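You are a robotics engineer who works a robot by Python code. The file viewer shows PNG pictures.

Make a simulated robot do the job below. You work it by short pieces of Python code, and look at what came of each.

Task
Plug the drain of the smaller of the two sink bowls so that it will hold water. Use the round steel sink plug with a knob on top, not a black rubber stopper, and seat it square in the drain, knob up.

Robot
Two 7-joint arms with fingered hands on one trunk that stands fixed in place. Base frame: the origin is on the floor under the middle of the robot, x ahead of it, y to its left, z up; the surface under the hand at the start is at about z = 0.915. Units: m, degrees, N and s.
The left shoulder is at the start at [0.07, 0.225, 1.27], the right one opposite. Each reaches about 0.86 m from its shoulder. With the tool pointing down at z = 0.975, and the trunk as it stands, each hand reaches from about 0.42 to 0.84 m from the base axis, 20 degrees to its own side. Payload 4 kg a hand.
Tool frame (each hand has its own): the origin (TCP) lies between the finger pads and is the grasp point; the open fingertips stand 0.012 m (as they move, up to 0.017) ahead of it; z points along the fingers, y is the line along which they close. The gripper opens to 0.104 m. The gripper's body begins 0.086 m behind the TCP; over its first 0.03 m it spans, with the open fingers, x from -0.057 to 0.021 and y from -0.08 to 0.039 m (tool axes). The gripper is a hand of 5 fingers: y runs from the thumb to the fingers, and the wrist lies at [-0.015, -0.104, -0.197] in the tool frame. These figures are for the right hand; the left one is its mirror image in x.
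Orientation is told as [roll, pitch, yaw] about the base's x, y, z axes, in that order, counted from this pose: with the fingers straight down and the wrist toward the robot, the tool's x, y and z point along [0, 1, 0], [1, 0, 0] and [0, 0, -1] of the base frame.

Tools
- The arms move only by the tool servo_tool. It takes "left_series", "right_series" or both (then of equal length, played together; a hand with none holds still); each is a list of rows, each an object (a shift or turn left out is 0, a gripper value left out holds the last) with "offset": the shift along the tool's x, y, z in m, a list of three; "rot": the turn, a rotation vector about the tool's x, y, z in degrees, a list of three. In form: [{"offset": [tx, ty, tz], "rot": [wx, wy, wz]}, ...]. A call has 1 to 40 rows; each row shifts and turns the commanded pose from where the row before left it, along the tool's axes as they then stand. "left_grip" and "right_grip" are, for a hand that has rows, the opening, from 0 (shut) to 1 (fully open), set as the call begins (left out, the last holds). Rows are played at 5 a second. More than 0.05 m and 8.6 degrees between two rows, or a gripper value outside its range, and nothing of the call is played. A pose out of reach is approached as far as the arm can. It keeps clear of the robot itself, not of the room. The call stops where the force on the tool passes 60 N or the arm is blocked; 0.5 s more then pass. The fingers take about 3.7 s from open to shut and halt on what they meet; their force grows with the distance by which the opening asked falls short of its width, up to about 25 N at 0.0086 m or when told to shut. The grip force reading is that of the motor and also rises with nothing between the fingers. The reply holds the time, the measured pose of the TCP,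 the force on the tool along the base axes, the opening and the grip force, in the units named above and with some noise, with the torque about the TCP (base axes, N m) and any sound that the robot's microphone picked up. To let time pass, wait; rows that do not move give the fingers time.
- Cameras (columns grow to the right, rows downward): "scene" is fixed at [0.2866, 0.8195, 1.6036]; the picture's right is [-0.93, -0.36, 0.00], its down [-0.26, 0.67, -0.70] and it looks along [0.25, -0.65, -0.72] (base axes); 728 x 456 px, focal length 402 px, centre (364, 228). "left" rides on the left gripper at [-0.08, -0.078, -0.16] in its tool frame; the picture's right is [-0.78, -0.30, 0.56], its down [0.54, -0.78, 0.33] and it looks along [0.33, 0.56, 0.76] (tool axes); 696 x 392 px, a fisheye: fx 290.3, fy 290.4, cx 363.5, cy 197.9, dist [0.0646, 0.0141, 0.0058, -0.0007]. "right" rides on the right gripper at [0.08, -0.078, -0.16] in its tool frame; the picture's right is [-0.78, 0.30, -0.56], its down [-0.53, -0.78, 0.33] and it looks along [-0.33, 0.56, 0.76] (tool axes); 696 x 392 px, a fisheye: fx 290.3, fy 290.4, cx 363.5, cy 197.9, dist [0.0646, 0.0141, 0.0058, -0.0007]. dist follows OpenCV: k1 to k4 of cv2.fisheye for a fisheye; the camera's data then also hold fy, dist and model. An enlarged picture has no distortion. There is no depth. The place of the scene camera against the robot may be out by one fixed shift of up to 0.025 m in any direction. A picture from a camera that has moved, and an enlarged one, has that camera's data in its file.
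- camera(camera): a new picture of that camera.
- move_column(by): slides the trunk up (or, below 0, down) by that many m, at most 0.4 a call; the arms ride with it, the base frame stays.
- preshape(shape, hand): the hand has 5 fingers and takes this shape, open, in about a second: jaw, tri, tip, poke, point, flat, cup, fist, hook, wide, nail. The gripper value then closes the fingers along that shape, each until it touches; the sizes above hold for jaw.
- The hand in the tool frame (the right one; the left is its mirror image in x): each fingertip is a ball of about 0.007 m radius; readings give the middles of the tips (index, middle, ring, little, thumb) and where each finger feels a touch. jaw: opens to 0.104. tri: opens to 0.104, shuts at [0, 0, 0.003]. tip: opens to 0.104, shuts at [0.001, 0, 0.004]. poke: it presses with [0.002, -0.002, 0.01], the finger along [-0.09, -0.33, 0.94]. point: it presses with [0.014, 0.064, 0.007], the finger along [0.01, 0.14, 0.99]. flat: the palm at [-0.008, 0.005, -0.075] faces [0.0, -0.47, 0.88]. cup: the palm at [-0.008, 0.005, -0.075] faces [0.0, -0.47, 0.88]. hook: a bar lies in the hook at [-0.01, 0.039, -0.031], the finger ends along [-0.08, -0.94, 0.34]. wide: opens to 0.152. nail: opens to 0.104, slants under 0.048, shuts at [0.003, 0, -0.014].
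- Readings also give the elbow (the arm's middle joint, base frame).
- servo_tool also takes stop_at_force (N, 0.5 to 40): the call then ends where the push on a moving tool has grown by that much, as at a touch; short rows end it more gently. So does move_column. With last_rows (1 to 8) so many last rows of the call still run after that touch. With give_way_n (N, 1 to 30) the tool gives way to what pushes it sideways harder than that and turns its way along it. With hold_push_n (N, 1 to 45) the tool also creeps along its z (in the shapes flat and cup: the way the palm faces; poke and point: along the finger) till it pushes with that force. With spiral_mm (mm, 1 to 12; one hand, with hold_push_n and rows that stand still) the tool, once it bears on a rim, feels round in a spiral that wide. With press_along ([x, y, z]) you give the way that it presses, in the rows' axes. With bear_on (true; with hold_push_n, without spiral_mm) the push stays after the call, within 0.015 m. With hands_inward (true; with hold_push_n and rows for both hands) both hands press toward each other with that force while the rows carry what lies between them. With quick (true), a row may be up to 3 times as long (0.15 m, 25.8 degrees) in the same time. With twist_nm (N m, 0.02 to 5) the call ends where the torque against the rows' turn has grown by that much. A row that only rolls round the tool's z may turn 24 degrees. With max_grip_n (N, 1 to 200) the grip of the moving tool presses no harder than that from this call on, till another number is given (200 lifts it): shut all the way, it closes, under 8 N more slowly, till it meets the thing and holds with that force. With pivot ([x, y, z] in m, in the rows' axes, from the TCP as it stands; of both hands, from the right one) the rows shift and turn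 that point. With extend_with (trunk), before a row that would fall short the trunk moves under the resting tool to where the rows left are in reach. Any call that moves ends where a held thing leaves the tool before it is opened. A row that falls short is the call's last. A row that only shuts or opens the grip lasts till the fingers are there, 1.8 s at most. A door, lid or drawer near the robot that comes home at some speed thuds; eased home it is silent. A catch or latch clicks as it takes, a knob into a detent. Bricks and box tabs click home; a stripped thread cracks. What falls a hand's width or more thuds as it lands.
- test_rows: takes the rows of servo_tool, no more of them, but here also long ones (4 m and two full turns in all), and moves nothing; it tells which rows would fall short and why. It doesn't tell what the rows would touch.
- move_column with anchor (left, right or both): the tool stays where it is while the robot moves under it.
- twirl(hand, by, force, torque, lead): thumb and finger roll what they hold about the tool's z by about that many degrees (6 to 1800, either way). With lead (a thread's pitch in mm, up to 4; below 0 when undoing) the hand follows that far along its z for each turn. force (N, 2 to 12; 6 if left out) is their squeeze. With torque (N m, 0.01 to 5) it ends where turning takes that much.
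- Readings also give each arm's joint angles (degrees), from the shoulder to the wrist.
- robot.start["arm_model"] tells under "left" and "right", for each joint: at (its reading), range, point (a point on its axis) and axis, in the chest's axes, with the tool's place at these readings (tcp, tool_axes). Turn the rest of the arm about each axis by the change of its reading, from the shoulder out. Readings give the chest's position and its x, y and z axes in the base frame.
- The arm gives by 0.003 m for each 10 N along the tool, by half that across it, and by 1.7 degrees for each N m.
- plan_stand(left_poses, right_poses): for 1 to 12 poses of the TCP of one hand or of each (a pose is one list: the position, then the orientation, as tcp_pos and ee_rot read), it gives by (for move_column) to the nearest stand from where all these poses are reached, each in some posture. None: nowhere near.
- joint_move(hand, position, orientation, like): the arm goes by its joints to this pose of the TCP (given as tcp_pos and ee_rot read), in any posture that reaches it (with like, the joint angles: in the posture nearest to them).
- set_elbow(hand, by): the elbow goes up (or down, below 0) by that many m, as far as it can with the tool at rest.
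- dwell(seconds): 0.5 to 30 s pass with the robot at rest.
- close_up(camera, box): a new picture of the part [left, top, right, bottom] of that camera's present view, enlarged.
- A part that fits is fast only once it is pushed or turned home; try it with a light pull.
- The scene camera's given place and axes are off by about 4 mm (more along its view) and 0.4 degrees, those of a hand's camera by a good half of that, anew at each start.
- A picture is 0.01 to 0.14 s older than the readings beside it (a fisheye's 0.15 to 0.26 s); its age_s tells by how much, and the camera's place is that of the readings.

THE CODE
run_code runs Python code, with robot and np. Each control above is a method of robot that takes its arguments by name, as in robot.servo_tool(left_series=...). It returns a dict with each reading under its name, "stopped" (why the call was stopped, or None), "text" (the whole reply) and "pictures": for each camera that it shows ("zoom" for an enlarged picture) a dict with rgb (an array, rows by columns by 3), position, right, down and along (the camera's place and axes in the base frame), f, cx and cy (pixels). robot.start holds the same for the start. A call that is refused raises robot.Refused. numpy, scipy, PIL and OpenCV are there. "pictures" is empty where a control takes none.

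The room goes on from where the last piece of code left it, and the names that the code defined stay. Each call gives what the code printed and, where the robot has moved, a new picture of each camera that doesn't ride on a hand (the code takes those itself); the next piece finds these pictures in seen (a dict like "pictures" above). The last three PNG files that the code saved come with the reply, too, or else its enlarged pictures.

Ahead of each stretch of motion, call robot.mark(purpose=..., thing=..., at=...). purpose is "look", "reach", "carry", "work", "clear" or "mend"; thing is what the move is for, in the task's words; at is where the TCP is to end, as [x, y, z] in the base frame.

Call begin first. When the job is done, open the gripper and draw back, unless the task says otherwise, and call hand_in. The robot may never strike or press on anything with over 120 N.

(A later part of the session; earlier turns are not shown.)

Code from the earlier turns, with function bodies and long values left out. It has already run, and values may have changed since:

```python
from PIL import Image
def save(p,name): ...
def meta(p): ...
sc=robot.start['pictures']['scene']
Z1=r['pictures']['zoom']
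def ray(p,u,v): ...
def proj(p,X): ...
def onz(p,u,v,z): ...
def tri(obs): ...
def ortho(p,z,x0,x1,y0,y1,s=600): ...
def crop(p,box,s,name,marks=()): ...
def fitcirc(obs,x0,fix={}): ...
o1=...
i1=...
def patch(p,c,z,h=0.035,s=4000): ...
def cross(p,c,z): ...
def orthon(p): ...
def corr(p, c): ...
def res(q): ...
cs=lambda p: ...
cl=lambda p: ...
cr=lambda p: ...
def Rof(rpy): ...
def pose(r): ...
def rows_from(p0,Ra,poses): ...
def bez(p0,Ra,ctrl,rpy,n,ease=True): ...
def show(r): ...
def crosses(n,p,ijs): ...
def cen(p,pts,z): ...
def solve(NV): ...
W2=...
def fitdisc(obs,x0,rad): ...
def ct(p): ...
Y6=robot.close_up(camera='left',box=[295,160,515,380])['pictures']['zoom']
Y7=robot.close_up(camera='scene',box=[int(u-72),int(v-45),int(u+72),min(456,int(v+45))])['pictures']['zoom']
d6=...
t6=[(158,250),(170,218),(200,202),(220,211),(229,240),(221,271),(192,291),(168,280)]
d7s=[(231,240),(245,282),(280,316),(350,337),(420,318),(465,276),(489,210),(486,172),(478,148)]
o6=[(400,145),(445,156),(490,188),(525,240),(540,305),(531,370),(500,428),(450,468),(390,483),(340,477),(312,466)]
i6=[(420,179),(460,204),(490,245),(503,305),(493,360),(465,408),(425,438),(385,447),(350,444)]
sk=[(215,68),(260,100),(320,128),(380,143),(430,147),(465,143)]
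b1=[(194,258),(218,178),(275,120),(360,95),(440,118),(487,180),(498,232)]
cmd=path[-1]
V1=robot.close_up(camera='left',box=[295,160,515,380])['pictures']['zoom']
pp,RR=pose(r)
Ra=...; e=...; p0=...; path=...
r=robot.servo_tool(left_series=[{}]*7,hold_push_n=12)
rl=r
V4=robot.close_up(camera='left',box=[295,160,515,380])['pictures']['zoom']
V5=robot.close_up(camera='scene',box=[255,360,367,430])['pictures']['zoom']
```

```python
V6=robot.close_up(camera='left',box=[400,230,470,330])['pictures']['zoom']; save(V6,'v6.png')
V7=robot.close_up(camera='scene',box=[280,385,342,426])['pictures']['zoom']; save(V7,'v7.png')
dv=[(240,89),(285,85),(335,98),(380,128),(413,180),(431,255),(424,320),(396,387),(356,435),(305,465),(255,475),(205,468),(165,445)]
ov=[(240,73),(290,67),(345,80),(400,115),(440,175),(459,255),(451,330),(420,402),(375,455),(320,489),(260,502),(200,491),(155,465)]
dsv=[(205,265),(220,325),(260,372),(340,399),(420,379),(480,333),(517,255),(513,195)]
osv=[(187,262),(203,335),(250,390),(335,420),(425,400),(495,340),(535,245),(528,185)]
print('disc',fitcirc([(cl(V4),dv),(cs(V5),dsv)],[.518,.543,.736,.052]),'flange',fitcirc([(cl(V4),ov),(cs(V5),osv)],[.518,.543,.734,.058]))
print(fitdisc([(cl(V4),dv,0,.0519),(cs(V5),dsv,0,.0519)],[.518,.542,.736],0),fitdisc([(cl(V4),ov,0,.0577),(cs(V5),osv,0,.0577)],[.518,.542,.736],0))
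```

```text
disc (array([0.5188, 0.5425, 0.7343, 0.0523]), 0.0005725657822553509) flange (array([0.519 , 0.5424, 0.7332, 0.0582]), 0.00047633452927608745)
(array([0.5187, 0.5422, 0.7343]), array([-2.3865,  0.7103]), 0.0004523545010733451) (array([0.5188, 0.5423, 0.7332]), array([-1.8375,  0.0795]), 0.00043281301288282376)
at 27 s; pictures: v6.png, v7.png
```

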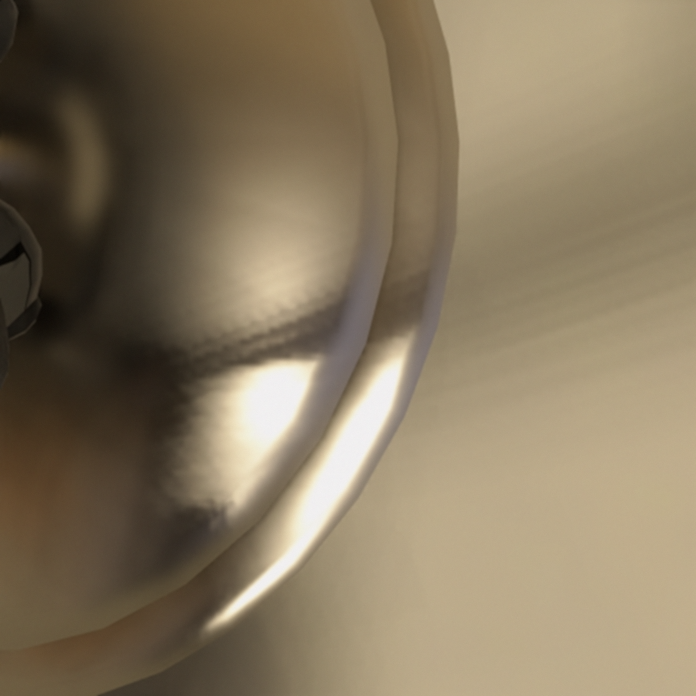

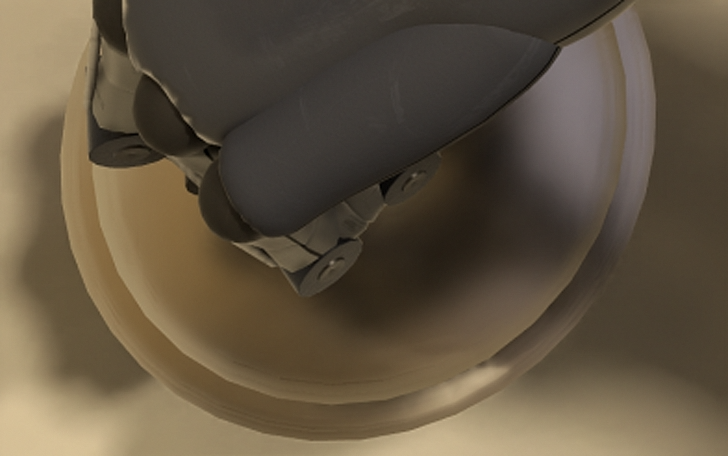

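```python
robot.mark(purpose='clear',thing='steel sink plug',at=[0.46,0.44,1.03])
r=robot.servo_tool(left_series=[{'offset':[0,0,-.0015]},{},{},{},{},{}],left_grip=0.45); show(r)
if r['left_opening']>0.04 and not r['stopped']:
    p0,Ra=pose(r)
    path=bez(p0,Ra,[[p0[0],p0[1],.87],[.515,.535,.97],[.46,.44,1.03]],[0,0,25],12)
    r=robot.servo_tool(left_series=rows_from(p0,Ra,path)); show(r); rl=r
    L3=robot.camera(camera='left')['pictures']['left']; u,v=proj(cl(L3),[.519,.5424,.74])
    F1=robot.close_up(camera='left',box=[int(u-55),int(v-55),int(u+55),int(v+55)])['pictures']['zoom']; save(F1,'f1.png')
    F2=robot.close_up(camera='scene',box=[260,362,364,427])['pictures']['zoom']; save(F2,'f2.png')
```

```text
time_s: 28.5
left_tcp_pos: [0.5197, 0.5385, 0.7496]
left_ee_rot: [-0.2, -0.5, 35.0]
left_wrist_force: [-0.4, -0.7, 8.9]
left_mean force: [-0.3, 0.86, 8.46]
left_wrist_torque: [-0.06, 0.08, 0.01]
left_opening: 0.058
left_finger_force: 0.0
left_shape: tri
left_fingertips: [[-0.0081, 0.0333, 0.0042], [0.0087, 0.0362, 0.0034], [0.0251, -0.0066, -0.0558], [0.0365, -0.0079, -0.0623], [-0.0003, -0.0391, 0.0031]]
left_touch: [[-0.0117, 0.0342, 0.0122], [0.011, 0.0354, 0.0123], -, -, [-0.0026, -0.043, 0.0117]]
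left_joint angles: [14.7, 51.7, -30.3, 68.9, 25.1, -41.1, 55.3]
left_elbow: [0.1404, 0.4787, 1.0697]
left joints allow a turn about the tool's z of: [20.0, -90.0]
trunk travel left (down, up): [-0.766, 0.174]
chest position: [-0.0011, -0.0012, 1.2705]
stopped None
time_s: 31.5
left_tcp_pos: [0.4616, 0.4388, 1.0267]
left_ee_rot: [0.3, 0.6, 25.3]
left_wrist_force: [0.1, -0.9, 0.2]
left_wrist_torque: [0.02, -0.01, 0.0]
left_opening: 0.0471
left_finger_force: 0.1
left_shape: tri
left_fingertips: [[-0.0089, 0.0302, 0.0047], [0.0093, 0.031, 0.004], [0.0247, -0.007, -0.0555], [0.0365, -0.0079, -0.0623], [0.0, -0.0315, 0.0029]]
left_joint angles: [10.5, 89.0, -18.8, 121.6, 51.4, -66.2, 66.4]
left_elbow: [0.0921, 0.5569, 1.2635]
left joints allow a turn about the tool's z of: [210.0, -50.0]
trunk travel left (down, up): [-0.766, 0.174]
chest position: [0.0006, 0.0, 1.2713]
stopped None
at 31 s; pictures: scene, f1.png, f2.png
```

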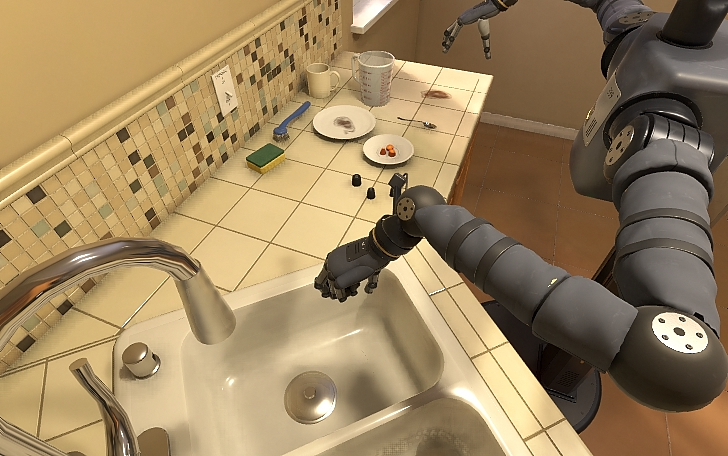

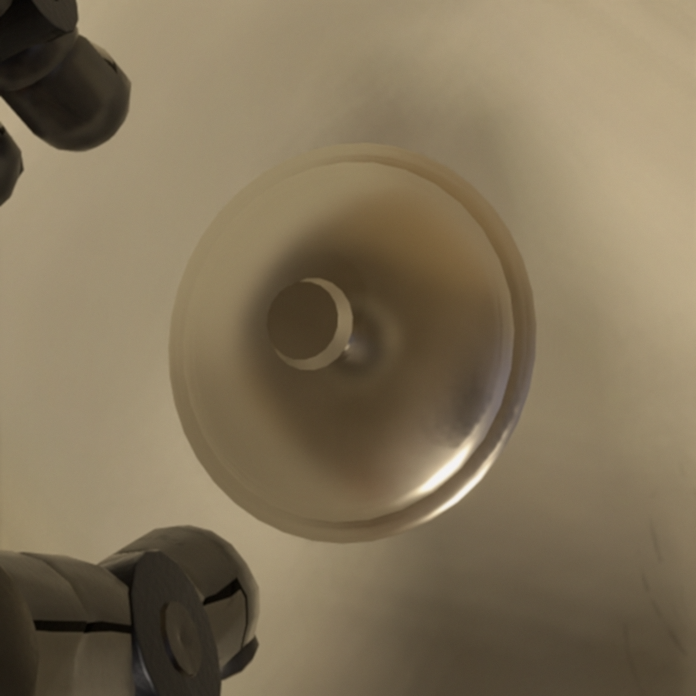

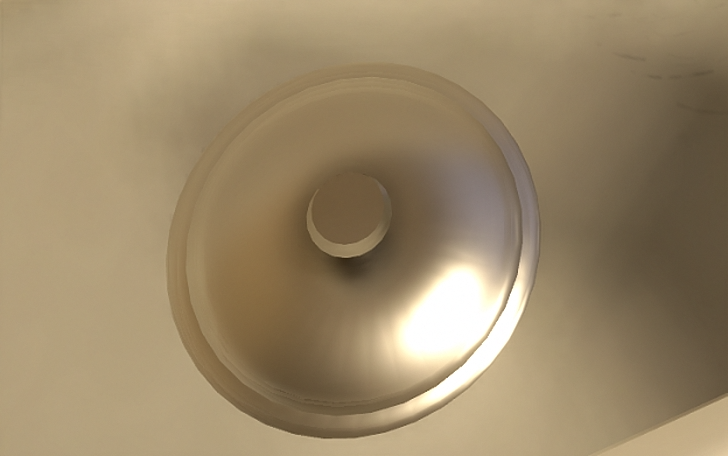

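```python
print('knob top',tri([(cl(F1),302,320),(cs(F2),348,207)]))
of=[(168,345),(195,238),(270,167),(360,142),(450,170),(515,240),(536,335),(515,430),(445,512),(345,543),(250,516),(187,435)]
os_=[(166,265),(192,172),(265,92),(365,63),(465,94),(527,168),(540,230),(513,322),(440,402),(338,439),(245,413),(186,342)]
print('flange',fitcirc([(cl(F1),of),(cs(F2),os_)],[.518,.543,.734,.058]))
a=np.asarray(sc['rgb'])[40:215,230:480]; b=np.asarray(seen['scene']['rgb'])[40:215,230:480]
Image.fromarray(np.hstack([a,b]).astype(np.uint8)).resize((1250,437),Image.BICUBIC).save('cmp.png')
```

```text
knob top (array([0.518 , 0.5427, 0.7603]), [0.0008, 0.0008])
flange (array([0.5186, 0.5432, 0.7348, 0.0578]), 0.0008326080789984026)
at 31 s; pictures: cmp.png
```

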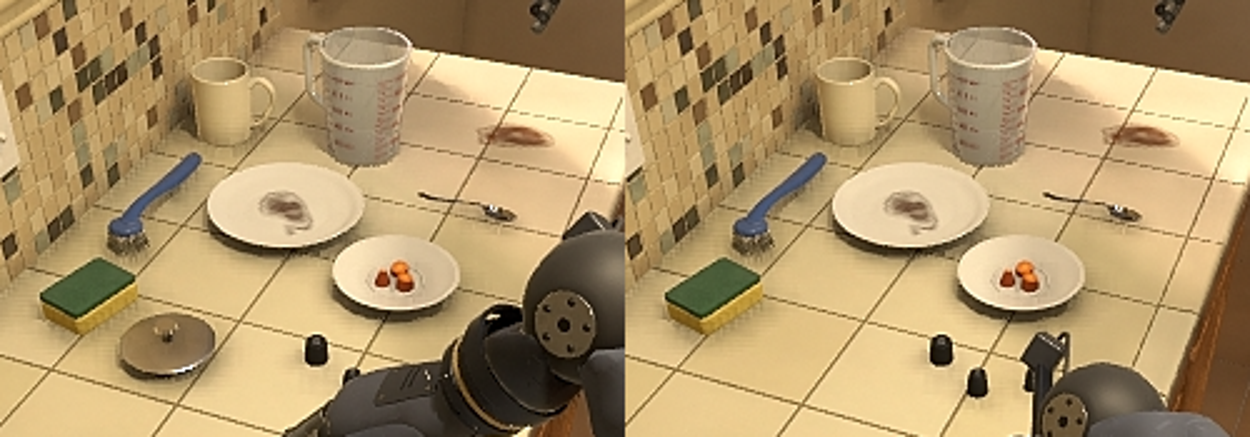

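Request:
hand_in()

```text
Handed in.
```

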